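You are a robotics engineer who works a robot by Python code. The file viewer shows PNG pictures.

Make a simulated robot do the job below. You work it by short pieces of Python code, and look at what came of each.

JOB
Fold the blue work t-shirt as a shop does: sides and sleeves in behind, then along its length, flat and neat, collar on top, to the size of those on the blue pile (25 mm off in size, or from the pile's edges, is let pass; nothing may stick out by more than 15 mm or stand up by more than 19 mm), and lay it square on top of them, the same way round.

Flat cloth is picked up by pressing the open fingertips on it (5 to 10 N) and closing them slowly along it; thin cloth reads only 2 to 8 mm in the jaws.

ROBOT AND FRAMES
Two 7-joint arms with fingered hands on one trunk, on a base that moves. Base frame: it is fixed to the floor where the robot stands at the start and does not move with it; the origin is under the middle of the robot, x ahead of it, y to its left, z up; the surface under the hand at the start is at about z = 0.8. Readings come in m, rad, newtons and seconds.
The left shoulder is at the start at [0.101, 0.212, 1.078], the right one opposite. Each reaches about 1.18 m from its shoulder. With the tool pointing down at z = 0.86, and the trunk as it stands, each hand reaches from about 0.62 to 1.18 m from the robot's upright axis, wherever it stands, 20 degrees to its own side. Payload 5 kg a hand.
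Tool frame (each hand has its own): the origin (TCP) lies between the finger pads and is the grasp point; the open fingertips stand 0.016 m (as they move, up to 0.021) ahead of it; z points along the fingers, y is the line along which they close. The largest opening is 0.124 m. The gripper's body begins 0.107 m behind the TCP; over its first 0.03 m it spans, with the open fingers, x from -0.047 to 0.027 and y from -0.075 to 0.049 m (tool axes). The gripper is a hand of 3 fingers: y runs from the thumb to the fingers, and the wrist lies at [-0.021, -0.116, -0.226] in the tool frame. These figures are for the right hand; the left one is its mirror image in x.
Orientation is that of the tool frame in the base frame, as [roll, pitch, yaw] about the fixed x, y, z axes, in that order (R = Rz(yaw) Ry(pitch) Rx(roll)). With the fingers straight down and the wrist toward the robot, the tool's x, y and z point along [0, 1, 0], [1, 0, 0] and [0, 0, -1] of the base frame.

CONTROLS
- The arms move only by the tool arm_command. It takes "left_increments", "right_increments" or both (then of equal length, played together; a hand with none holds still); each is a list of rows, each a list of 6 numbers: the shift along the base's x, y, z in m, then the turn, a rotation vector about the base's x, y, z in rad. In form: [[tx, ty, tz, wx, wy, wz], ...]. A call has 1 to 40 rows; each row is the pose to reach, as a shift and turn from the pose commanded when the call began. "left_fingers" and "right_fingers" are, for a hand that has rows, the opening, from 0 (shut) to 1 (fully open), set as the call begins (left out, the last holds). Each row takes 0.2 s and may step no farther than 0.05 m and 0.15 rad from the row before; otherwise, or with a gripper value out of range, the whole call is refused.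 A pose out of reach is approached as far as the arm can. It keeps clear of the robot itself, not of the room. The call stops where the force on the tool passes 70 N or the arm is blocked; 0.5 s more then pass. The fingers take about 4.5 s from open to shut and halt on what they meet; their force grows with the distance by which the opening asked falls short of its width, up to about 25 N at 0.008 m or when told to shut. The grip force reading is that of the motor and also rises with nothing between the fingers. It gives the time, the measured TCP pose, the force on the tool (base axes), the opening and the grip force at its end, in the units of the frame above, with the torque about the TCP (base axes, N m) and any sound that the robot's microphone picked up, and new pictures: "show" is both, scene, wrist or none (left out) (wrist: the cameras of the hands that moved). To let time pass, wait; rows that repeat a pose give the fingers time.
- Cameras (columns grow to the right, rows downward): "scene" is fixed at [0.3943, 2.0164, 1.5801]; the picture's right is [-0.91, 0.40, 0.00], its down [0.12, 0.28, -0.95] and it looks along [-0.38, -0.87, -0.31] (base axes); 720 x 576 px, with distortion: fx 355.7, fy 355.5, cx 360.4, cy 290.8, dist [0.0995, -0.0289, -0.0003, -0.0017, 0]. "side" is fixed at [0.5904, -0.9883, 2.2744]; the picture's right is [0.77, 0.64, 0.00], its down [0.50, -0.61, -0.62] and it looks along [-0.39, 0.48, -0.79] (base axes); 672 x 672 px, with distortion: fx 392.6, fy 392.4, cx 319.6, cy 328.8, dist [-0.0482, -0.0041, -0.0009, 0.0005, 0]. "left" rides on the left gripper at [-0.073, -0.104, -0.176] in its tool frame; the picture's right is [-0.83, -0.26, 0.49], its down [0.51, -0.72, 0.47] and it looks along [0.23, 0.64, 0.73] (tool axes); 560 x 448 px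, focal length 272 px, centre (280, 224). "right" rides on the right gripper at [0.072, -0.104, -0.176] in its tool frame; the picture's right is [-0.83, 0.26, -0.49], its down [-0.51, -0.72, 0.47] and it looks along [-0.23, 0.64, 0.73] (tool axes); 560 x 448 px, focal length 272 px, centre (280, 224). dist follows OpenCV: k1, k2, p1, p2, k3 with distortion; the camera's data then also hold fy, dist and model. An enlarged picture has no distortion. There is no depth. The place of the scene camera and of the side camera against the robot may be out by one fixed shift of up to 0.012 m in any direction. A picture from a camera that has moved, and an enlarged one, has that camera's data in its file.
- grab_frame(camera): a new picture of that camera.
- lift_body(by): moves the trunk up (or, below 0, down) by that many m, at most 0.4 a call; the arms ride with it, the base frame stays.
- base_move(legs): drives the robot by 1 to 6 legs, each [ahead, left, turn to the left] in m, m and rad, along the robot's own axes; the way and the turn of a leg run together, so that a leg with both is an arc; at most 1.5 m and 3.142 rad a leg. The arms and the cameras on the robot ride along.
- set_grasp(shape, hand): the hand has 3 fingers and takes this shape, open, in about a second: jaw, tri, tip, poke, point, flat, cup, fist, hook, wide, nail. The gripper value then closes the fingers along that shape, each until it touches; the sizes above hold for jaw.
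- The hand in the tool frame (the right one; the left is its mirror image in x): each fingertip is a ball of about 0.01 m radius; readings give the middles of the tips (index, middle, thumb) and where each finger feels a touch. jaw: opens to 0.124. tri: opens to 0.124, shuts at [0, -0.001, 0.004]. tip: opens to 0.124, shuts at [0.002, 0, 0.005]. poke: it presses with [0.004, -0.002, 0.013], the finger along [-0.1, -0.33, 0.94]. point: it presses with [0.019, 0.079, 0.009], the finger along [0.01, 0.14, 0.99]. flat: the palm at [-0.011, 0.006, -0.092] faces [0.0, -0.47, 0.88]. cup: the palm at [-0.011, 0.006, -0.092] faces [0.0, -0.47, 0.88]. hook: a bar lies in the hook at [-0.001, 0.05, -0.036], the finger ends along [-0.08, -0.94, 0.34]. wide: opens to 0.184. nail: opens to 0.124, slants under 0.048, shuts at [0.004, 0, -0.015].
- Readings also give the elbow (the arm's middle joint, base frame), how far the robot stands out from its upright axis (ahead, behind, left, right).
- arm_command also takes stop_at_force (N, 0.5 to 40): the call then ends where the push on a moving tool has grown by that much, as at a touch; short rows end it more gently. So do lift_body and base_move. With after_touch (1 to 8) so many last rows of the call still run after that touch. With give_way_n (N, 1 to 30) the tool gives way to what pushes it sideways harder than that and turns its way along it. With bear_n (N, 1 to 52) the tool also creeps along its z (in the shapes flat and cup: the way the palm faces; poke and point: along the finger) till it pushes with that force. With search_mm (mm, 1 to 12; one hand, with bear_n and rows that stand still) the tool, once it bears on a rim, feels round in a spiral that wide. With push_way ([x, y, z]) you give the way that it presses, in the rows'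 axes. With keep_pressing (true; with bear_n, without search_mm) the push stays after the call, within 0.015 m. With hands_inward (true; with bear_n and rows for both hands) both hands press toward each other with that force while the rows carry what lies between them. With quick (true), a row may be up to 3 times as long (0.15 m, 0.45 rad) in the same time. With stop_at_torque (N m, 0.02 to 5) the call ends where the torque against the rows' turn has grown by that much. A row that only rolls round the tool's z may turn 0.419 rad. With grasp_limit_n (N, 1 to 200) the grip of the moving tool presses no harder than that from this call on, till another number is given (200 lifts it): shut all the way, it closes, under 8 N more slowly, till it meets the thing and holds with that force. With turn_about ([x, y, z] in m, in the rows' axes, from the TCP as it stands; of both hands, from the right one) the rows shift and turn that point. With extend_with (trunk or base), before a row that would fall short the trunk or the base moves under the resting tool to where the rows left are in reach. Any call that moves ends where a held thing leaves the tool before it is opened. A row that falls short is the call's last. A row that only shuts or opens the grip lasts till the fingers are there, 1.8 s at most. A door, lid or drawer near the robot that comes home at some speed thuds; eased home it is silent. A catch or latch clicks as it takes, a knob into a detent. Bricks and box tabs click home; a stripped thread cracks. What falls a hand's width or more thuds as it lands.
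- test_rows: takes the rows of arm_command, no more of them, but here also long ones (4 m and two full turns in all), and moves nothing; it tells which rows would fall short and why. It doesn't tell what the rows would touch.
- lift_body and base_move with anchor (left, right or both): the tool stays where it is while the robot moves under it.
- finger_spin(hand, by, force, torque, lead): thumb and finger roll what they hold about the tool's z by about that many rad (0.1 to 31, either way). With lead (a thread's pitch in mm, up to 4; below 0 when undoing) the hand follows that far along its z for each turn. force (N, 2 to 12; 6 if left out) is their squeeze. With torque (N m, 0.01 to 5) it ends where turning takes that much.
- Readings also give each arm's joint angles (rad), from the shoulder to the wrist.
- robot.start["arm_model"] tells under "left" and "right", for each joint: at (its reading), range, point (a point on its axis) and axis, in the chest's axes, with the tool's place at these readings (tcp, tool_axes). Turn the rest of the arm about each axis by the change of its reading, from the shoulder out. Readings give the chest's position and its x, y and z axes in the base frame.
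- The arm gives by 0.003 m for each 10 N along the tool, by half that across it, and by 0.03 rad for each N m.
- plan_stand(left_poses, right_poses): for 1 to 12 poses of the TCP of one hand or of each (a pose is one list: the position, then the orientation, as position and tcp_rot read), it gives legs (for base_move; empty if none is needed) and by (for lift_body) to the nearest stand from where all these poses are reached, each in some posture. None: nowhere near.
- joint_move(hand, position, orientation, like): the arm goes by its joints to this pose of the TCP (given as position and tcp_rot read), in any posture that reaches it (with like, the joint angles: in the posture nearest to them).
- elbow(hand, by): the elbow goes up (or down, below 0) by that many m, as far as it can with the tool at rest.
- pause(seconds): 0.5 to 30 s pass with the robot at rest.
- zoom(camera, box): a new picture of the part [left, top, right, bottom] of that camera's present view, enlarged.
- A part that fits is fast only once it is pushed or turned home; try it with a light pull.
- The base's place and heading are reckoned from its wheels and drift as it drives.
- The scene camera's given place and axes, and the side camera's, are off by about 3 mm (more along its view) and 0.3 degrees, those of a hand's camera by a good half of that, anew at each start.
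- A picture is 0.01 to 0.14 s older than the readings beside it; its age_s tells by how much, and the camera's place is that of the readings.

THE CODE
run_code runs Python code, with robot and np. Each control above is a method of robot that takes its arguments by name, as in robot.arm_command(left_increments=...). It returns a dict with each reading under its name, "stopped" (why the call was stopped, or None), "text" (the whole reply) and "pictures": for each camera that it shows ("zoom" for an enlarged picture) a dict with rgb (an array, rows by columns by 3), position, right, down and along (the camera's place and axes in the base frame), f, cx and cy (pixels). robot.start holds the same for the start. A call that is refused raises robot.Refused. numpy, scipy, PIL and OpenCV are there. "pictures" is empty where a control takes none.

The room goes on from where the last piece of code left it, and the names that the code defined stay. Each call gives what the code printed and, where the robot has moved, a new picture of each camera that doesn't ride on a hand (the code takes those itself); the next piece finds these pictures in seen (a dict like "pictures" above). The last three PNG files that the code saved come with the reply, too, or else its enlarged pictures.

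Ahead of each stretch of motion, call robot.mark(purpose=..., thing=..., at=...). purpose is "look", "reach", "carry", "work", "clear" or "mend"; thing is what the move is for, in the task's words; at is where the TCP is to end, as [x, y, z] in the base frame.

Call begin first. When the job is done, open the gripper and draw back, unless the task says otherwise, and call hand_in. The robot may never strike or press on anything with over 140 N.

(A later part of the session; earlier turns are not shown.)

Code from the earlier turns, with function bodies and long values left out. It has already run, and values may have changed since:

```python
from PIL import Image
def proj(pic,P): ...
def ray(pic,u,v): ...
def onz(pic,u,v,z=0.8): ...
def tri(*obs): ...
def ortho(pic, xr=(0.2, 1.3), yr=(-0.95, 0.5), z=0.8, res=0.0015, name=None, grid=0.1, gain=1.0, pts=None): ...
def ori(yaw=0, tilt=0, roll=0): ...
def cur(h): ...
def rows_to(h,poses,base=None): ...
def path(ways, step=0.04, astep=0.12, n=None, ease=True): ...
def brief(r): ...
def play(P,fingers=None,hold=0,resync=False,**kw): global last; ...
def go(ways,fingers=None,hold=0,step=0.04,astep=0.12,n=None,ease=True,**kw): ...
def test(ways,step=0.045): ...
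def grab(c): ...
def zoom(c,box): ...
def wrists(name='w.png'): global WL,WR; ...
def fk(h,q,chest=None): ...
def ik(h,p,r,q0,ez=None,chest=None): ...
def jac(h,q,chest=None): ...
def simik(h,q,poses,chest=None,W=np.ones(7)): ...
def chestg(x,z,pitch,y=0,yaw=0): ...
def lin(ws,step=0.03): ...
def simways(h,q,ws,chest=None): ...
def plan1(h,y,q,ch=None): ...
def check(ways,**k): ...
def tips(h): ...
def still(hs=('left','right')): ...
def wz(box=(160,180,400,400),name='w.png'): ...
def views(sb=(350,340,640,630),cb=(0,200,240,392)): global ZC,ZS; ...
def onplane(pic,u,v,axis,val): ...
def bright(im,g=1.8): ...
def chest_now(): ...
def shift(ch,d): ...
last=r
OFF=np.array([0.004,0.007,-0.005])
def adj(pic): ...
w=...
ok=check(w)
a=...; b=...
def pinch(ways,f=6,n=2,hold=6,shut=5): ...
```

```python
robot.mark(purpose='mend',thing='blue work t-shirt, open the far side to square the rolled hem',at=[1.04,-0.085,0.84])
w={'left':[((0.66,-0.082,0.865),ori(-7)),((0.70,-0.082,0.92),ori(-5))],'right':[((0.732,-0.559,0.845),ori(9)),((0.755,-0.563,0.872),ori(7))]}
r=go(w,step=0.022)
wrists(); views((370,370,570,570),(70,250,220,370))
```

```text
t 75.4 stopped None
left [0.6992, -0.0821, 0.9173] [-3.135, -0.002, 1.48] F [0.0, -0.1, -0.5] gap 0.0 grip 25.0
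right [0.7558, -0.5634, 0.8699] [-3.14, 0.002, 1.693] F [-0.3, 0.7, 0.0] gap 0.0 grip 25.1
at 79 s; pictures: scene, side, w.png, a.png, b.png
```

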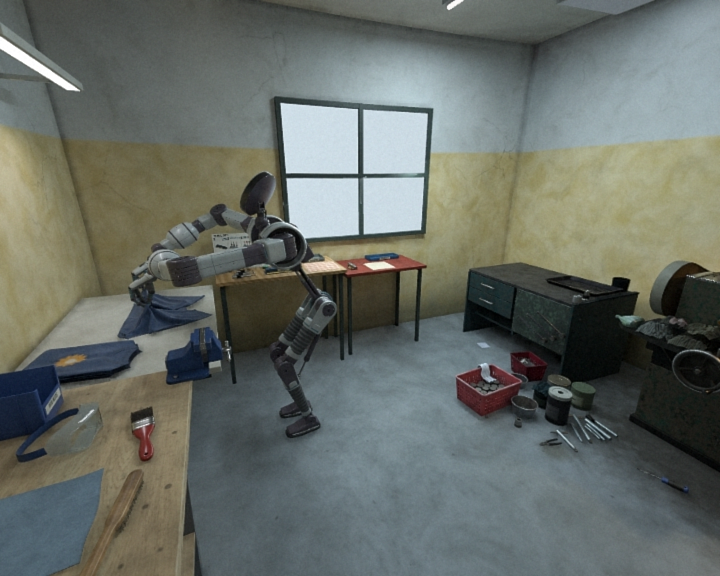

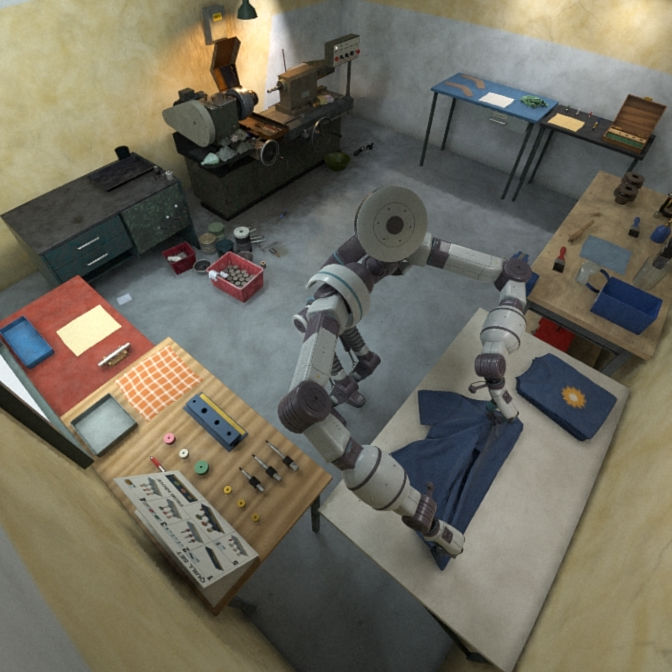

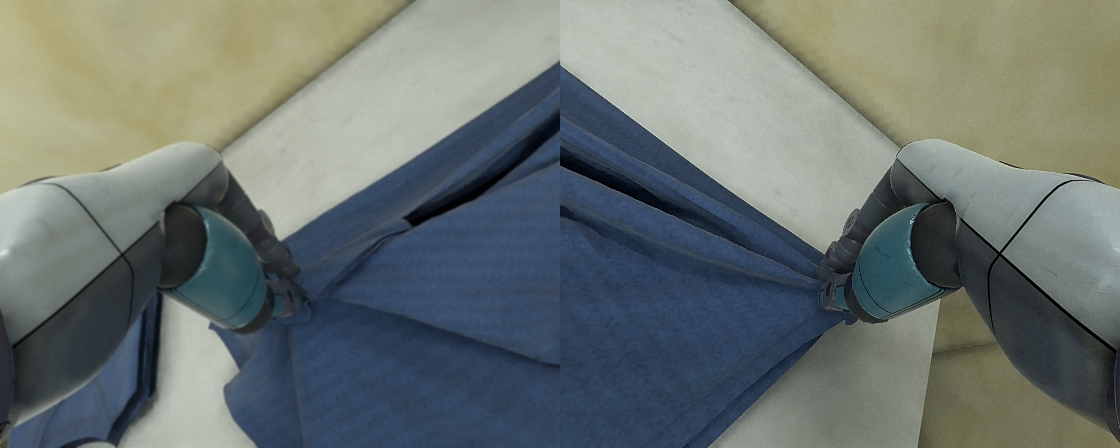

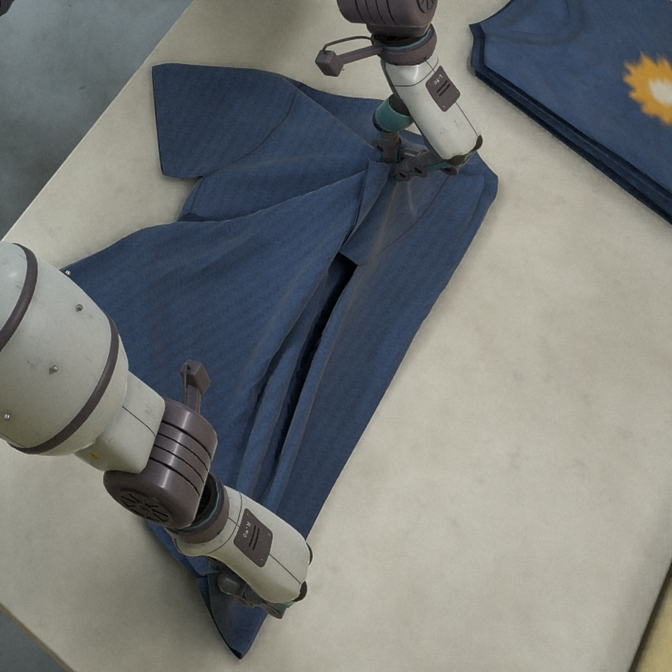

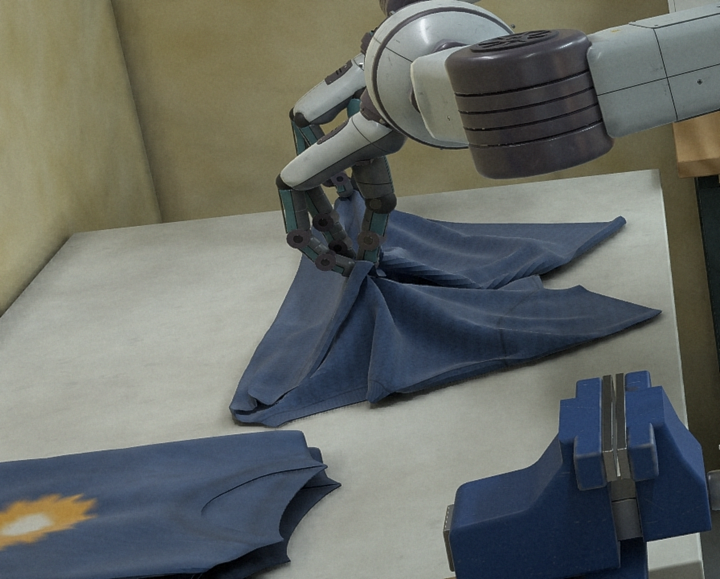

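```python
a=zoom('left',[200,200,420,420]); b=zoom('right',[140,200,360,420])
Image.fromarray(bright(np.hstack([a['rgb'],b['rgb']]),1.6)).save('a.png')
s=zoom('side',[385,490,485,590]); Image.fromarray(bright(s['rgb'],1.6)).save('b.png')
c=zoom('scene',[110,280,190,344]); Image.fromarray(bright(c['rgb'],1.5)).save('c.png')
```

```text
at 87 s; pictures: a.png, b.png, c.png
```

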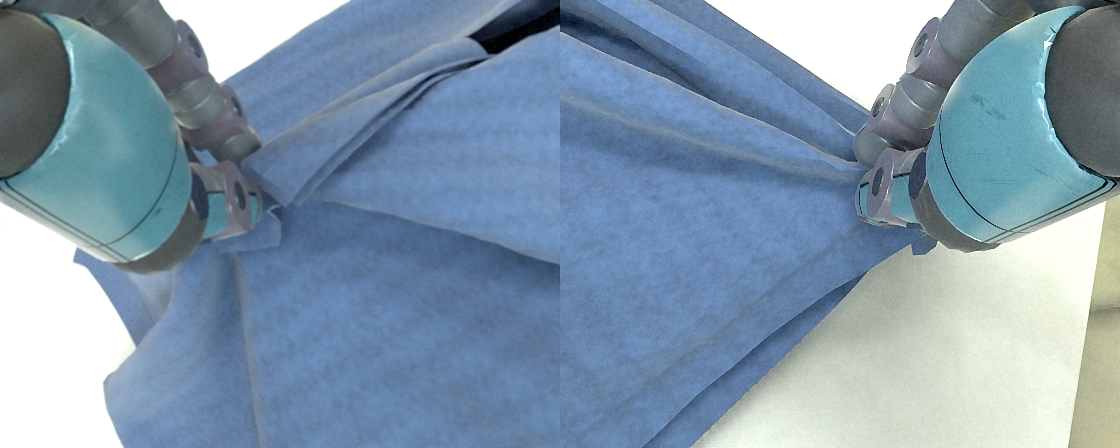

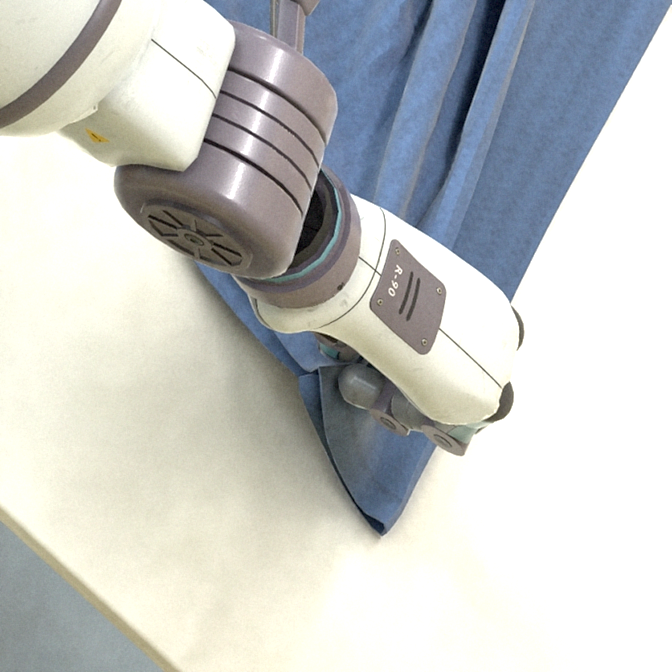

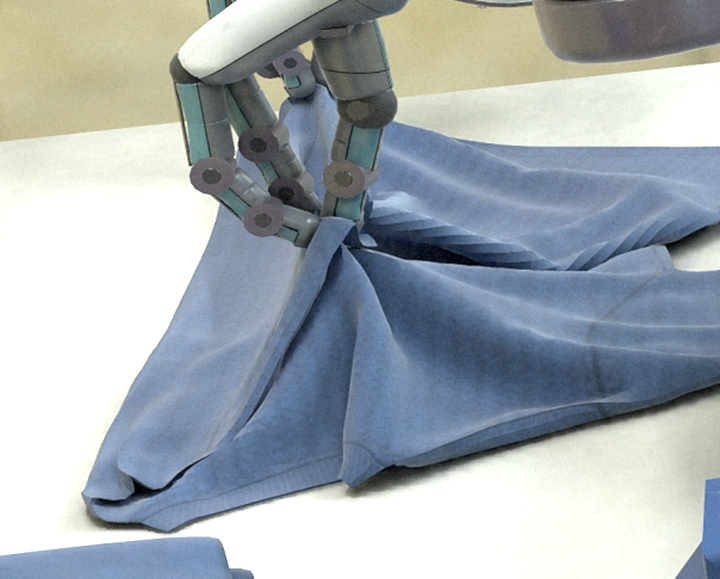

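```python
robot.mark(purpose='mend',thing='blue work t-shirt, free the far sleeve from the body',at=[0.715,-0.055,0.935])
r=go({'left':[((0.712,-0.058,0.935),ori(-5))]},n=8,grasp_limit_n=3,stop_at_force=10,resync=False)
print(r['text'])
a=zoom('left',[200,200,420,420]); b=zoom('right',[140,200,360,420])
Image.fromarray(bright(np.hstack([a['rgb'],b['rgb']]),1.6)).save('a.png')
c=zoom('scene',[110,270,190,334]); Image.fromarray(bright(c['rgb'],1.5)).save('c.png')
```

```text
t 89.4 stopped None
left [0.7117, -0.0583, 0.9316] [-3.135, 0.0, 1.48] F [0.1, -0.5, -0.4] gap 0.0 grip 2.9
right [0.7558, -0.5633, 0.8694] [-3.14, 0.002, 1.693] F [-0.3, 0.8, 0.1] gap 0.0 grip 24.8
clock: 89.4
left_position: [0.7117, -0.0583, 0.9316]
left_tcp_rot: [-3.135, 0.0, 1.48]
left_contact_force: [0.1, -0.5, -0.4]
left_torque: [-0.02, -0.01, 0.0]
left_finger_gap: 0.0
left_grip_force: 2.9
left_shape: jaw
left_fingertips: [[-0.0091, 0.0051, 0.0067], [0.017, 0.0026, 0.0043], [0.001, -0.0151, 0.0039]]
left_joint angles: [2.007, 0.478, -1.634, 1.827, 0.869, -1.332, 1.368]
left_elbow: [0.472, 0.3959, 1.1929]
right_position: [0.7558, -0.5633, 0.8694]
right_tcp_rot: [-3.14, 0.002, 1.693]
right_contact_force: [-0.3, 0.8, 0.1]
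right_torque: [-0.01, -0.01, -0.02]
right_finger_gap: 0.0
right_grip_force: 24.8
right_shape: jaw
right_fingertips: [[0.0083, 0.0052, 0.006], [-0.0148, 0.0033, 0.0041], [-0.0004, -0.0124, 0.0049]]
right_joint angles: [-0.607, 2.049, 0.59, 1.452, 1.812, -0.414, 0.099]
right_elbow: [0.253, -0.6299, 1.303]
left joints allow a turn about the tool's z of: [3.84, -1.92]
trunk travel left (down, up): [-0.417, 0.147]
robot x, y, heading: [-0.0452, 0.0036, -0.003]
stands out: [0.86, 0.26, 0.47, 0.72]
chest position: [0.0124, -0.0018, 1.2321]
chest axes: [[0.8789, -0.0032, -0.477], [0.0036, 1.0, 0.0], [0.477, -0.0017, 0.8789]]
stops so far: 1
at 90 s; pictures: scene, side, a.png, c.png
```

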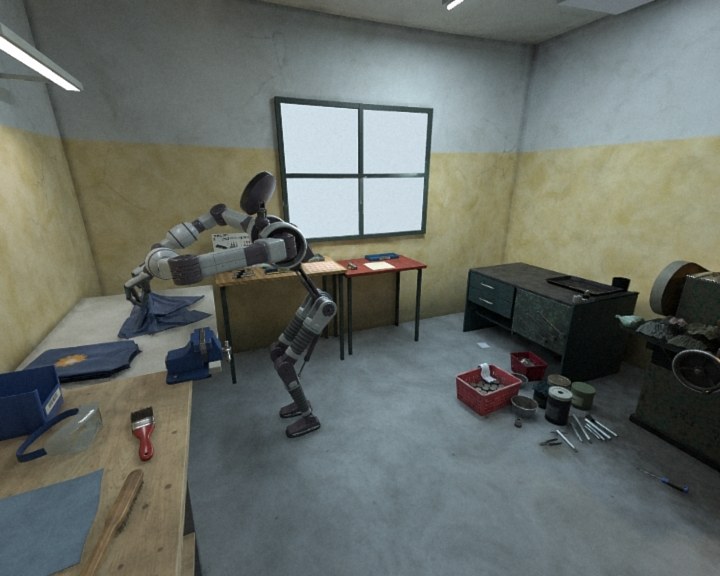

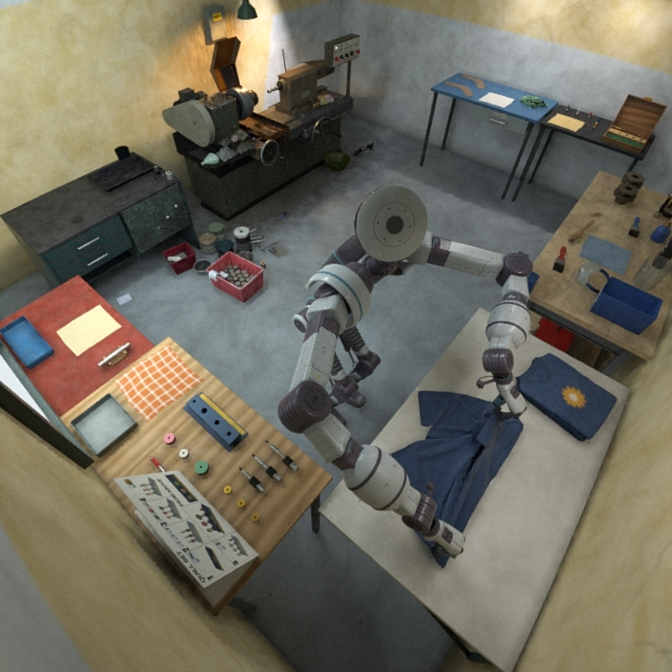

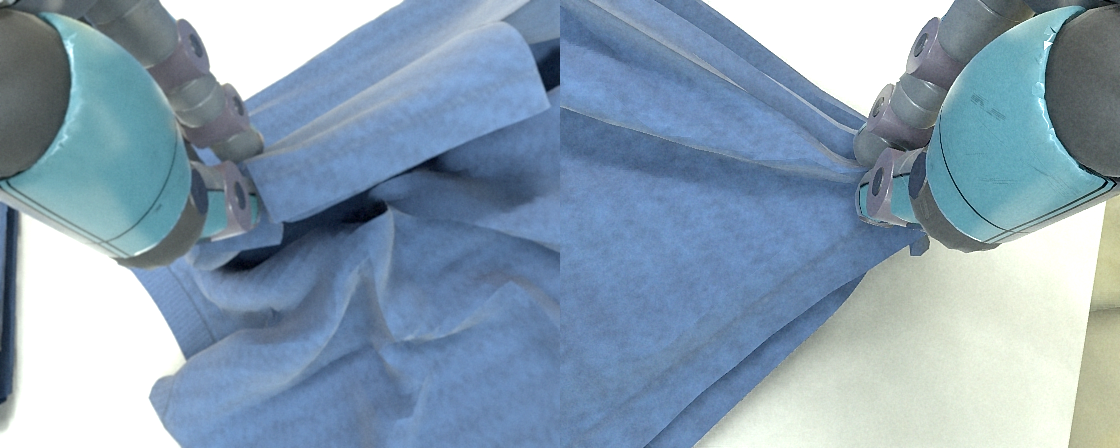

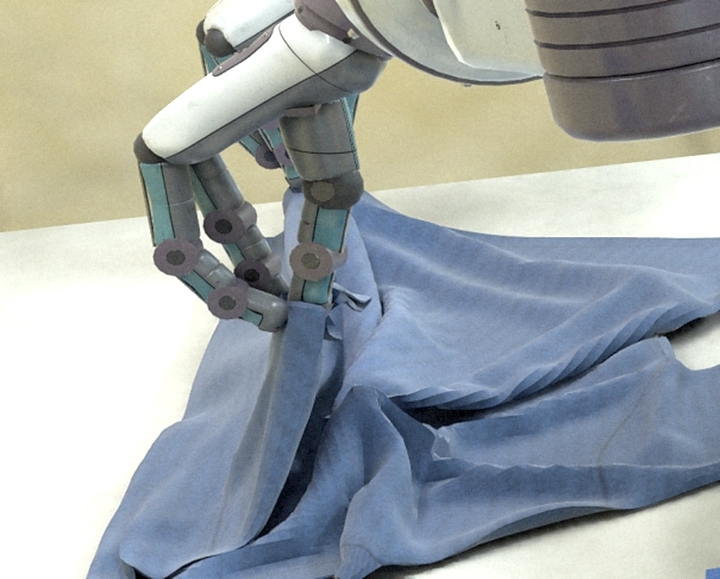

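```python
robot.mark(purpose='mend',thing='blue work t-shirt, open the far side to square the rolled hem',at=[0.81,-0.07,0.99])
r=go({'left':[((0.80,-0.072,0.985),ori(-3,5))]},step=0.025,grasp_limit_n=200)
robot.mark(purpose='mend',thing='blue work t-shirt, free the lower hem layer',at=[0.79,-0.565,0.97])
r=go({'right':[((0.785,-0.565,0.97),ori(4,0))]},step=0.025,grasp_limit_n=1.5)
a=zoom('left',[200,200,420,420]); b=zoom('right',[140,200,360,420])
Image.fromarray(bright(np.hstack([a['rgb'],b['rgb']]),1.6)).save('a.png')
s=zoom('side',[380,380,590,590]); Image.fromarray(bright(s['rgb'],1.4)).save('b.png')
c=zoom('scene',[90,250,220,354]); Image.fromarray(bright(c['rgb'],1.4)).save('c.png')
```

```text
t 92.2 stopped None
left [0.7997, -0.0718, 0.9816] [3.059, 0.0, 1.518] F [-0.1, -0.5, -0.2] gap 0.0 grip 25.0
right [0.7558, -0.5633, 0.8695] [-3.142, 0.002, 1.693] F [-0.3, 0.6, 0.2] gap 0.0 grip 25.0
t 94.3 stopped None
left [0.7996, -0.072, 0.9816] [3.058, 0.0, 1.518] F [0.0, -0.3, -0.2] gap 0.0 grip 24.9
right [0.7849, -0.5659, 0.9673] [-3.138, 0.007, 1.644] F [-0.5, 0.7, -0.1] gap 0.0 grip 1.4
at 96 s; pictures: scene, side, a.png, b.png, c.png
```

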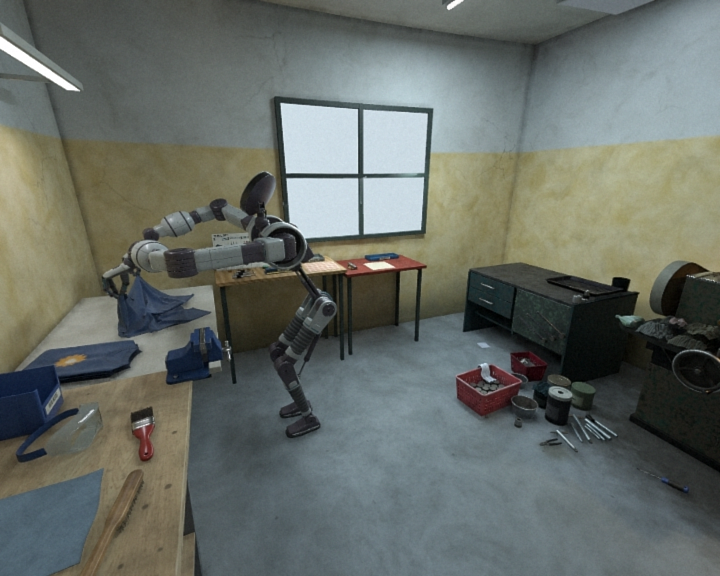

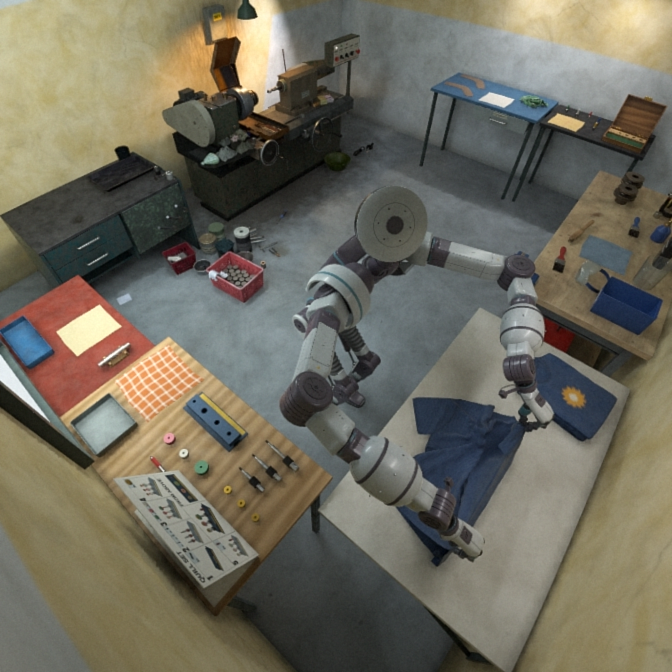

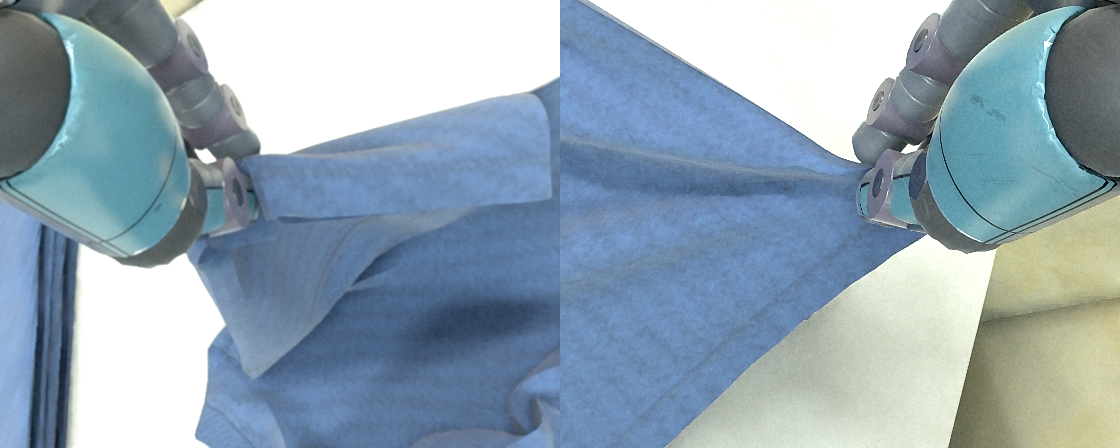

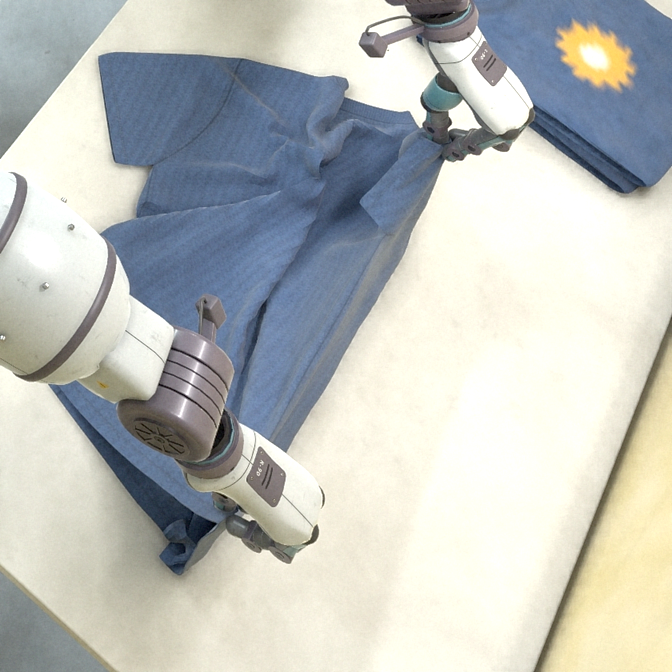

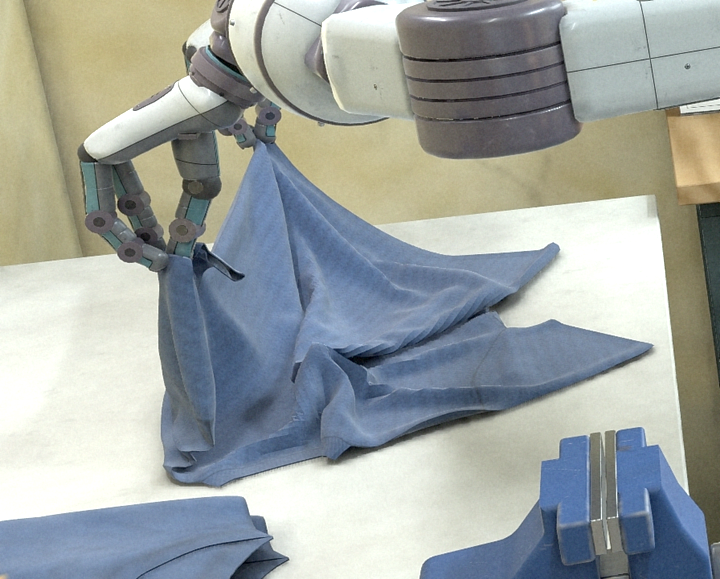

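```python
ZS=zoom('side',[340,340,600,600])
ortho(adj(ZS),xr=(0.28,1.15),yr=(-0.75,0.2),z=0.805,res=0.001,grid=0.05,gain=1.5,name='o1.png')
wrists()
ch0=chest_now()
for bs in [(0,0,0),(0.08,0,0),(0.08,-0.12,0)]:
  print(bs)
  for h,ws in (('left',[((0.74,-0.09,1.17),ori(0,10)),((1.07,-0.09,0.91),ori(0,25)),((0.93,-0.09,1.0),ori(0,10)),((0.73,-0.09,0.83),ori())]),
             ('right',[((0.74,-0.58,1.07),ori(0,10)),((1.04,-0.58,0.83),ori(0,25)),((0.93,-0.58,0.9),ori(0,10)),((0.83,-0.58,0.83),ori())])):
    ch=shift(ch0,bs); q=np.array(last[h+'_joint angles']); P,R_,_=fk(h,q,ch)
    simways(h,q,[(P,R_)]+ws,ch)
```

```text
(0, 0, 0)
   [ 0.74 -0.09  1.17] q [ 2.27  0.39 -1.49  1.77  0.98 -1.53  1.37] elbow [0.48 0.36 1.31] minz 1.23 err 0.0
   [ 1.07 -0.09  0.91] q [ 1.92 -0.01 -1.67  0.63  0.55 -0.68  1.23] elbow [0.5  0.17 1.14] minz 1.14 err 0.0
   [ 0.93 -0.09  1.  ] q [ 2.06  0.23 -1.6   1.22  0.83 -1.14  1.17] elbow [0.5  0.28 1.22] minz 1.16 err 0.0
   [ 0.73 -0.09  0.83] q [ 1.89  0.37 -1.69  1.68  0.73 -1.3   1.49] elbow [0.48 0.35 1.13] minz 1.13 err 0.0
   [ 0.74 -0.58  1.07] q [-0.14  1.89  0.5   1.64  1.54 -0.61  0.38] elbow [ 0.15 -0.66  1.34] minz 1.34 err 0.0
   [ 1.04 -0.58  0.83] q [-1.15  2.46  1.52  0.51  2.34 -0.26 -0.75] elbow [ 0.42 -0.49  1.19] minz 1.18 err 0.203
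   [ 0.93 -0.58  0.9 ] q [-0.88  2.3   0.82  0.95  2.15 -0.35 -0.11] elbow [ 0.37 -0.55  1.26] minz 1.18 err 0.123
   [ 0.83 -0.58  0.83] q [-0.78  2.23  0.6   1.18  2.04 -0.35  0.06] elbow [ 0.33 -0.58  1.28] minz 1.27 err 0.0
(0.08, 0, 0)
   [ 0.74 -0.09  1.17] q [ 2.28  0.42 -1.47  1.96  1.   -1.64  1.5 ] elbow [0.55 0.37 1.32] minz 1.23 err 0.0
   [ 1.07 -0.09  0.91] q [ 1.94  0.18 -1.71  1.09  0.42 -0.92  1.44] elbow [0.58 0.26 1.15] minz 1.15 err 0.0
   [ 0.93 -0.09  1.  ] q [ 2.08  0.32 -1.63  1.5   0.79 -1.25  1.34] elbow [0.58 0.33 1.22] minz 1.17 err 0.0
   [ 0.73 -0.09  0.83] q [ 1.9   0.4  -1.73  1.89  0.69 -1.41  1.63] elbow [0.56 0.36 1.14] minz 1.14 err 0.0
   [ 0.74 -0.58  1.07] q [ 0.1   1.63  0.46  1.83  1.36 -0.84  0.39] elbow [ 0.15 -0.69  1.25] minz 1.25 err 0.0
   [ 1.04 -0.58  0.83] q [-1.11  2.31  0.94  0.9   0.91  0.05  1.06] elbow [ 0.45 -0.55  1.19] minz 1.19 err 0.0
   [ 0.93 -0.58  0.9 ] q [-0.53  2.46  0.04  1.28  1.04  0.15  1.43] elbow [ 0.45 -0.51  1.38] minz 1.23 err 0.0
   [ 0.83 -0.58  0.83] q [-0.5   2.45 -0.07  1.45  1.02  0.13  1.44] elbow [ 0.44 -0.52  1.39] minz 1.39 err 0.0
(0.08, -0.12, 0)
   [ 0.74 -0.09  1.17] q [ 2.29  0.68 -1.47  2.09  1.03 -1.56  1.4 ] elbow [0.5  0.36 1.31] minz 1.23 err 0.0
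   [ 1.07 -0.09  0.91] q [ 1.92  0.39 -1.66  1.24  0.4  -0.87  1.39] elbow [0.56 0.24 1.15] minz 1.15 err 0.0
   [ 0.93 -0.09  1.  ] q [ 2.07  0.54 -1.62  1.63  0.8  -1.19  1.26] elbow [0.54 0.31 1.22] minz 1.16 err 0.0
   [ 0.73 -0.09  0.83] q [ 1.88  0.66 -1.73  2.01  0.66 -1.33  1.54] elbow [0.5  0.35 1.14] minz 1.14 err 0.0
   [ 0.74 -0.58  1.07] q [ 0.07  1.82  0.4   2.02  1.19 -0.77  0.81] elbow [ 0.19 -0.79  1.32] minz 1.32 err 0.0
   [ 1.04 -0.58  0.83] q [-1.13  2.3   1.09  1.14  0.27 -0.23  1.63] elbow [ 0.45 -0.67  1.19] minz 1.19 err 0.0
   [ 0.93 -0.58  0.9 ] q [-0.53  2.39  0.34  1.48  0.92 -0.18  1.43] elbow [ 0.43 -0.65  1.37] minz 1.22 err 0.0
   [ 0.83 -0.58  0.83] q [-0.5   2.37  0.22  1.64  0.96 -0.2   1.41] elbow [ 0.42 -0.66  1.38] minz 1.38 err 0.0
at 96 s; pictures: o1.png, w.png
```

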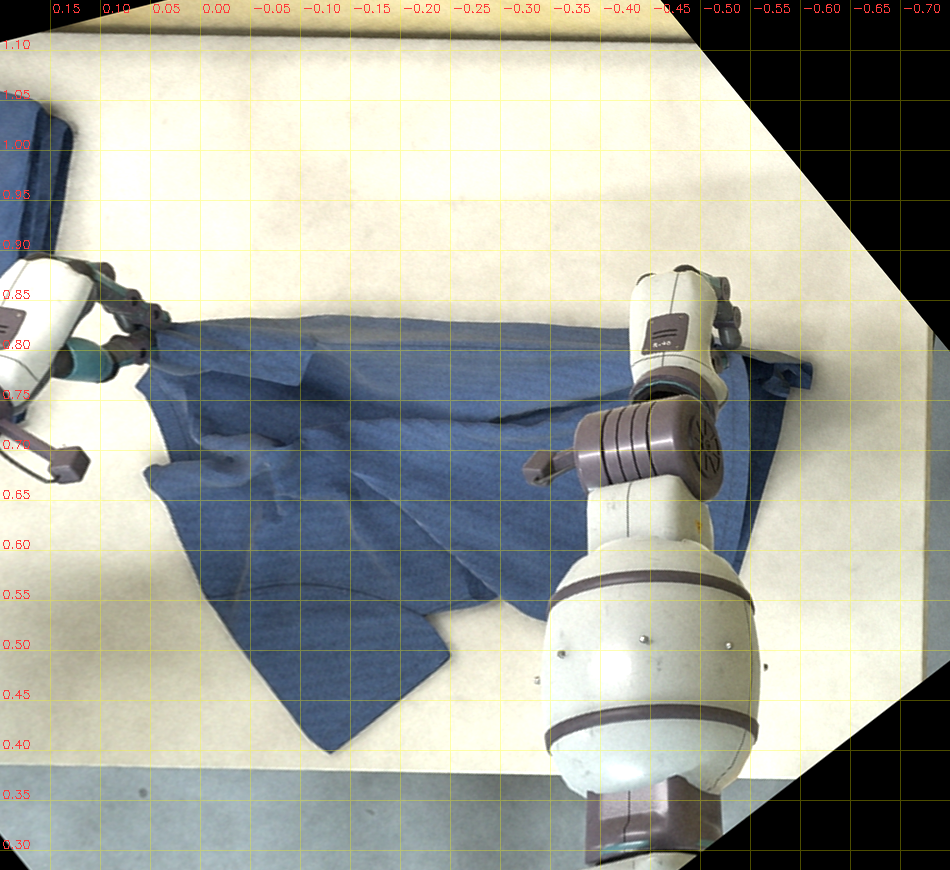

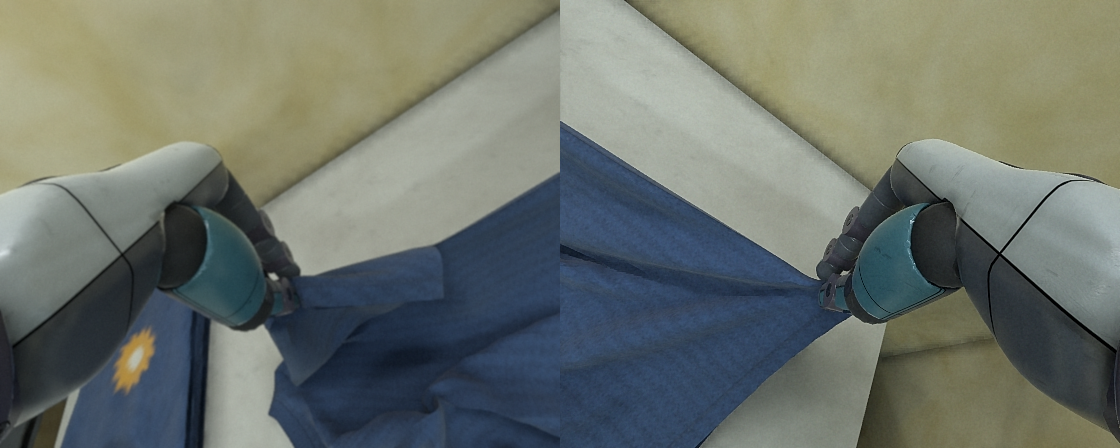

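```python
robot.mark(purpose='mend',thing='blue work t-shirt, smooth it out face down',at=[0.77,-0.09,1.16])
r=go({'right':[((0.785,-0.572,0.985),ori(3,3))]},n=2,grasp_limit_n=200)
r=robot.base_move(legs=[[0.085,-0.14,0.0]],anchor='both'); last=r; brief(r); print(r['robot x, y, heading'],r['left_elbow'],r['right_elbow'],r['right_joint angles'])
cmd={h:cur(h) for h in ('left','right')}
w={'left':[((0.77,-0.082,1.16),ori(0,10))],'right':[((0.77,-0.587,1.08),ori(3,10))]}
ok=check(w);print(ok)
if ok and not r['stopped']:
    r=go(w,step=0.025)
    wrists(); views((340,340,600,600),(70,230,230,358))
```

```text
t 96.3 stopped None
left [0.7992, -0.072, 0.982] [3.058, 0.0, 1.518] F [0.1, -0.3, -0.3] gap 0.0 grip 25.0
right [0.7846, -0.5723, 0.9832] [3.094, -0.002, 1.627] F [-0.1, 0.4, -0.3] gap 0.0 grip 24.9
t 100.8 stopped None
left [0.8017, -0.0737, 0.9817] [3.06, 0.0, 1.517] F [0.3, -0.2, -0.2] gap 0.0 grip 24.8
right [0.7865, -0.574, 0.9822] [3.096, 0.0, 1.625] F [0.2, 0.7, -0.2] gap 0.0 grip 25.1
[0.0393, -0.1424, -0.008] [0.497, 0.3631, 1.216] [0.29, -0.7761, 1.3678] [-0.234, 2.033, 0.459, 1.883, 1.281, -0.599, 0.826]
left elbow end [0.49 0.36 1.3 ] minz 1.22 y 0.36 0.36 q [ 2.28  0.73 -1.49  2.06  1.01 -1.5   1.34] err 0.0
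right elbow end [ 0.22 -0.8   1.35] minz 1.35 y -0.8 -0.78 q [-0.01  1.9   0.45  1.97  1.27 -0.7   0.76] err 0.0
True
t 103.9 stopped None
left [0.7694, -0.0823, 1.1601] [2.964, -0.002, 1.575] F [0.2, -0.7, -0.7] gap 0.0 grip 25.1
right [0.7697, -0.5874, 1.08] [2.969, -0.004, 1.629] F [-0.4, 0.7, 0.3] gap 0.0 grip 25.3
at 106 s; pictures: scene, side, w.png, a.png, b.png
```

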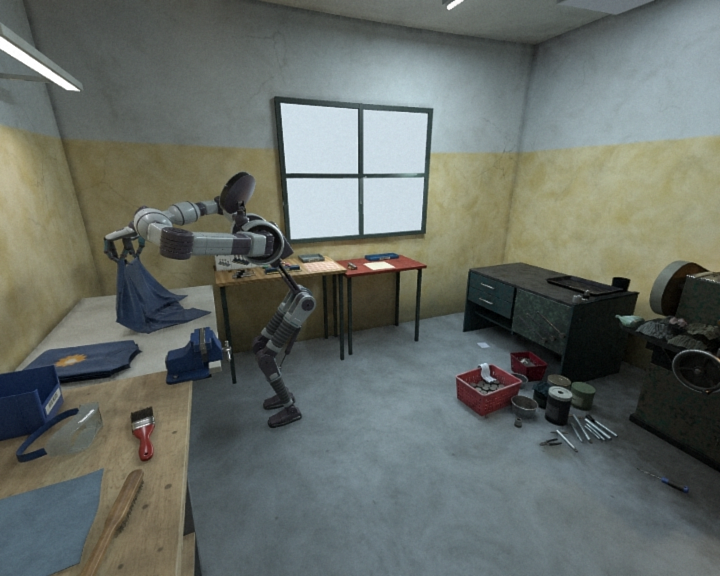

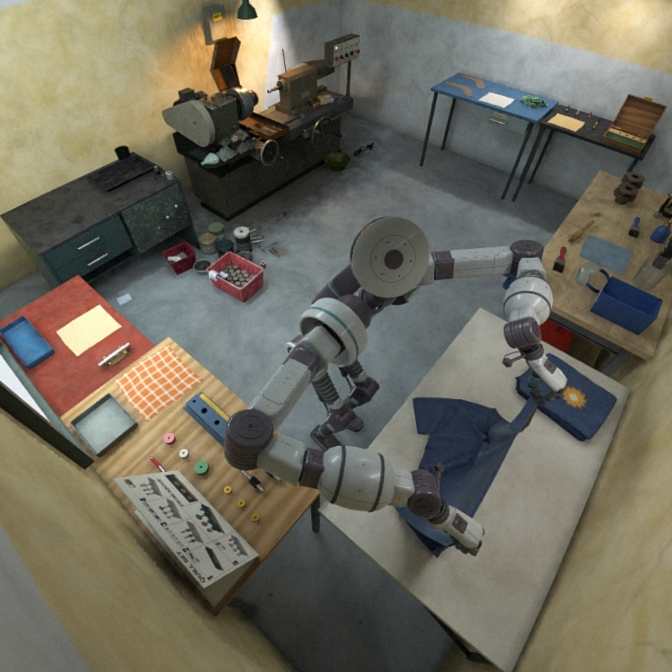

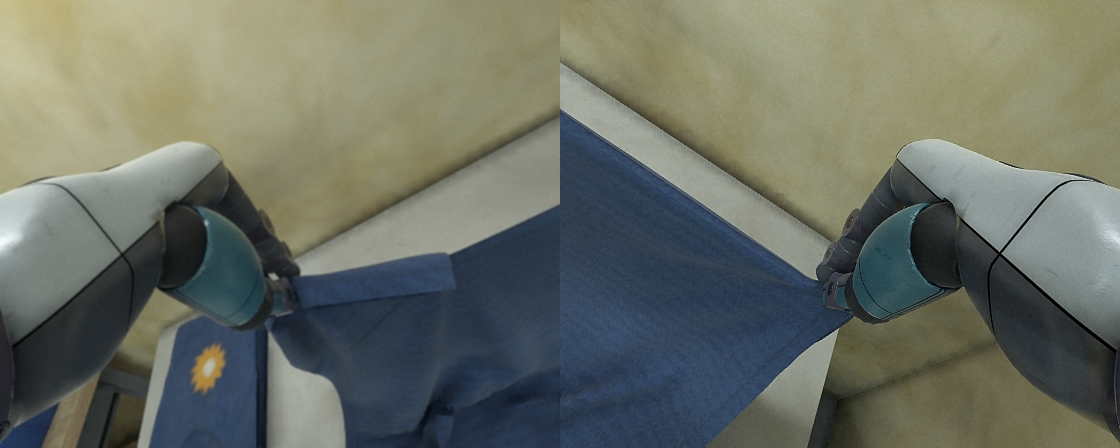

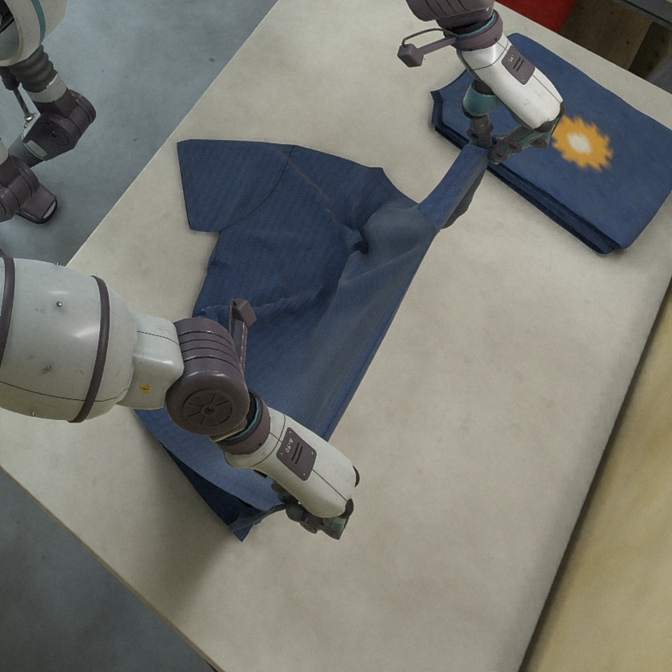

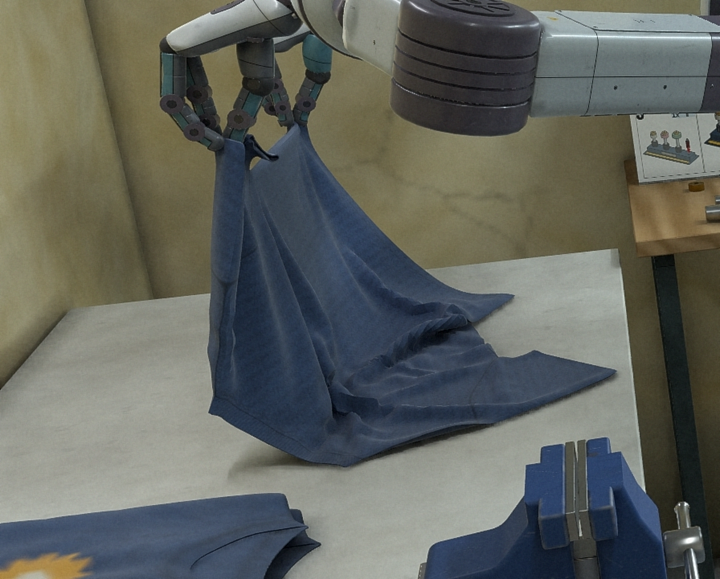

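```python
w={'left':[((0.92,-0.088,1.04),ori(0,15)),((1.055,-0.092,0.885),ori(0,20))],'right':[((0.91,-0.592,0.965),ori(3,15)),((1.04,-0.596,0.835),ori(3,20))]}
ok=check(w);print(ok)
if ok:
    robot.mark(purpose='mend',thing='blue work t-shirt, smooth it out face down',at=[1.055,-0.092,0.885])
    r=go(w,step=0.024); print(r['left_elbow'],r['right_elbow'])
    wrists(); views((350,350,630,630),(20,250,230,400))
    ortho(adj(ZS),xr=(0.28,1.15),yr=(-0.75,0.2),z=0.805,res=0.001,grid=0.05,gain=1.5,name='o1.png')
```

```text
left elbow end [0.56 0.24 1.14] minz 1.14 y 0.24 0.36 q [ 1.9   0.44 -1.64  1.28  0.49 -0.88  1.32] err 0.0
right elbow end [ 0.47 -0.68  1.22] minz 1.22 y -0.8 -0.68 q [-1.01  2.35  0.91  1.12  0.71 -0.15  1.29] err 0.0
True
t 110.3 stopped None
left [1.0544, -0.0923, 0.8853] [2.796, 0.003, 1.572] F [-0.1, -0.8, 0.0] gap 0.0 grip 24.5
right [1.0394, -0.5963, 0.8351] [2.793, 0.0, 1.621] F [-0.1, 0.5, 0.6] gap 0.0 grip 25.6
[0.5608, 0.2359, 1.143] [0.4691, -0.679, 1.2179]
at 111 s; pictures: scene, side, a.png, b.png, o1.png
```

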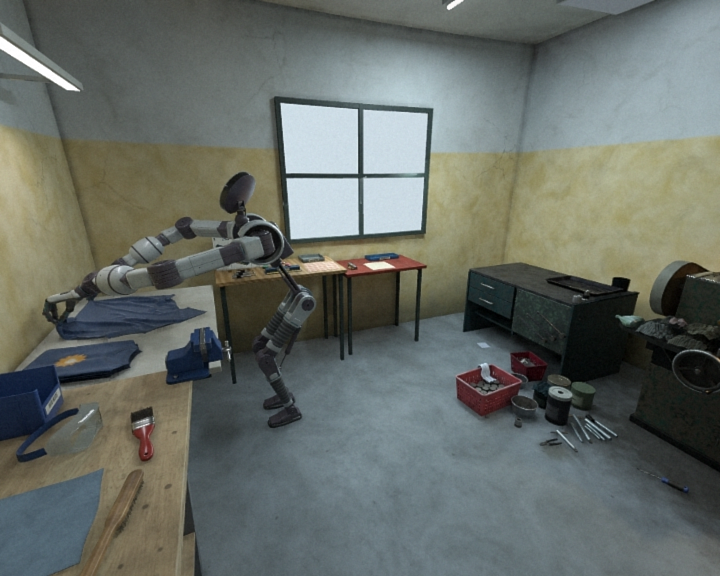

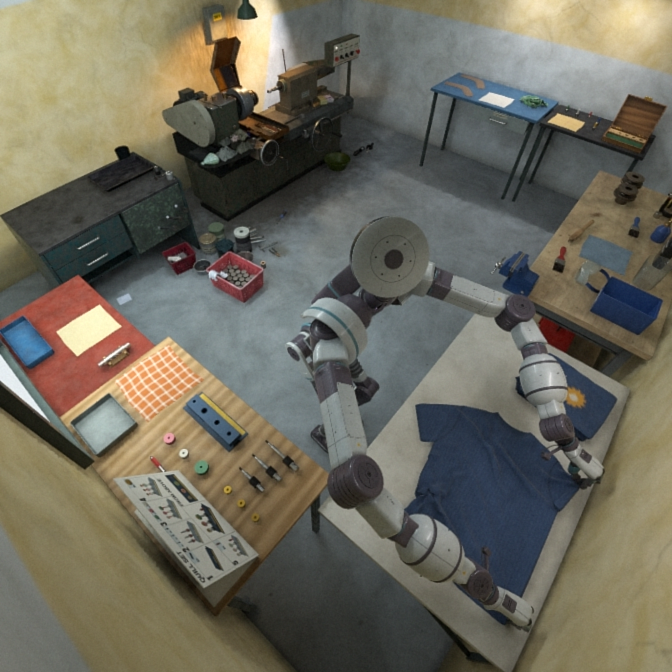

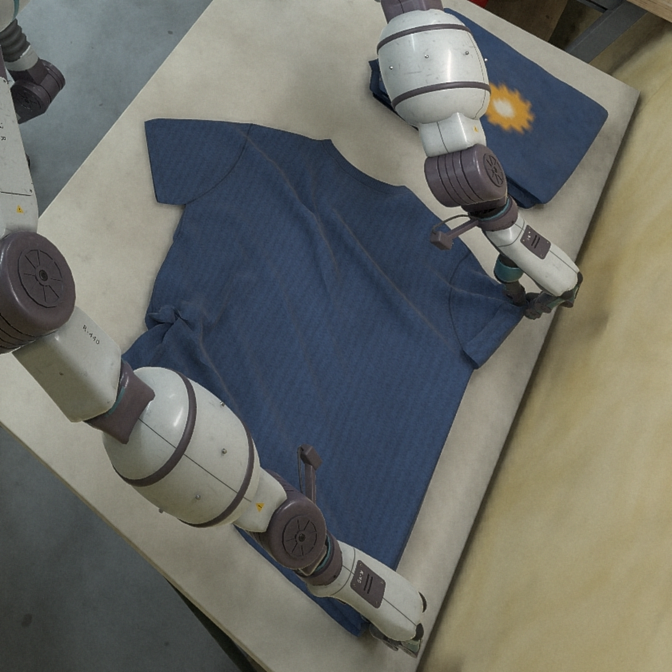

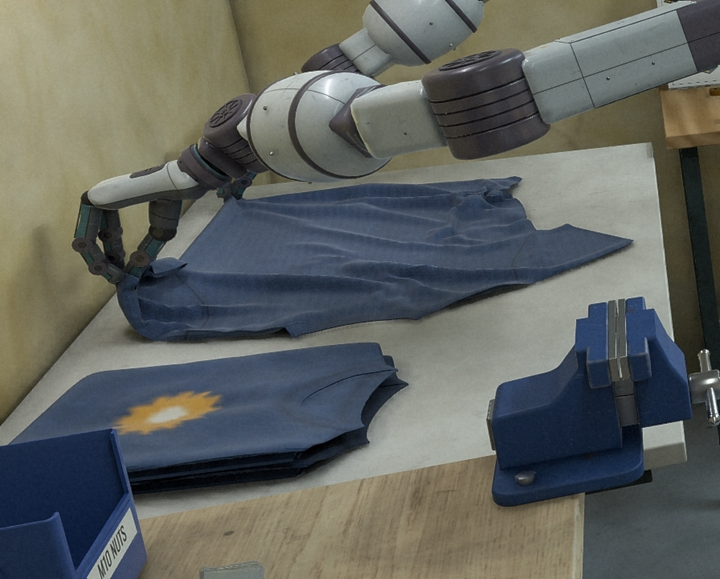

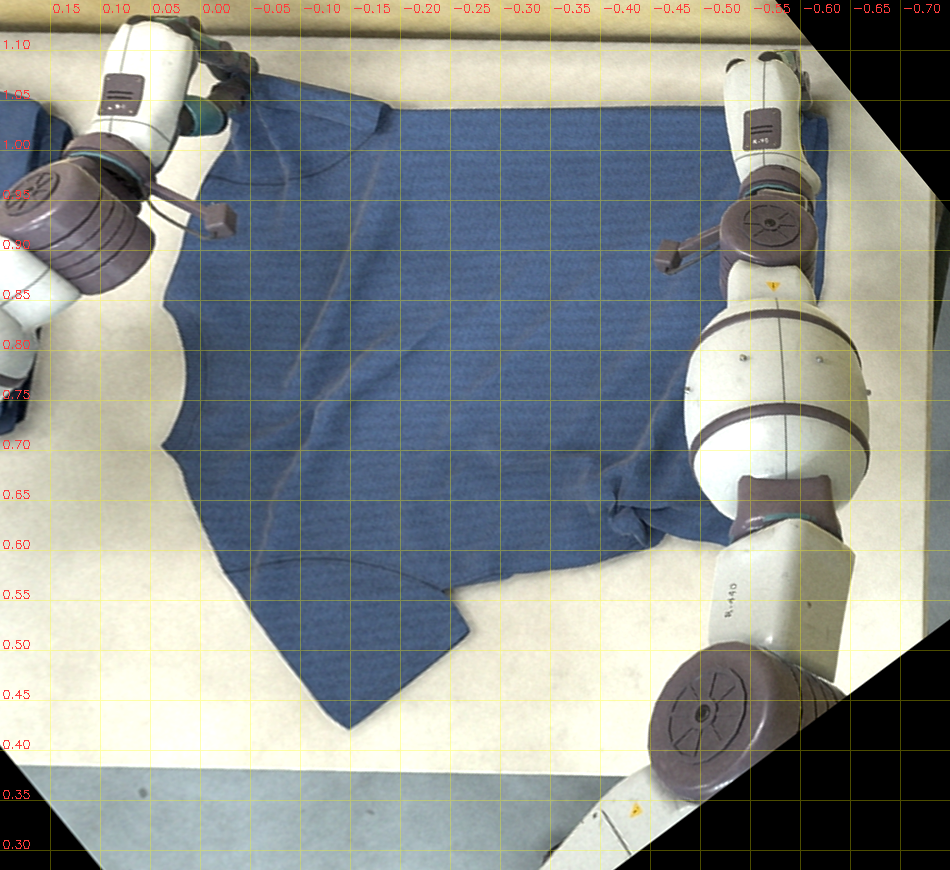

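```python
c=zoom('scene',[90,280,200,345]); Image.fromarray(bright(c['rgb'],1.3)).save('a.png')
ortho(adj(c),xr=(0.35,1.15),yr=(-0.75,0.2),z=0.805,res=0.001,grid=0.05,gain=1.4,name='o1.png')
Image.fromarray(bright(np.hstack([WL['rgb'],WR['rgb']]),1.3)).save('w.png')
```

```text
at 111 s; pictures: a.png, o1.png, w.png
```

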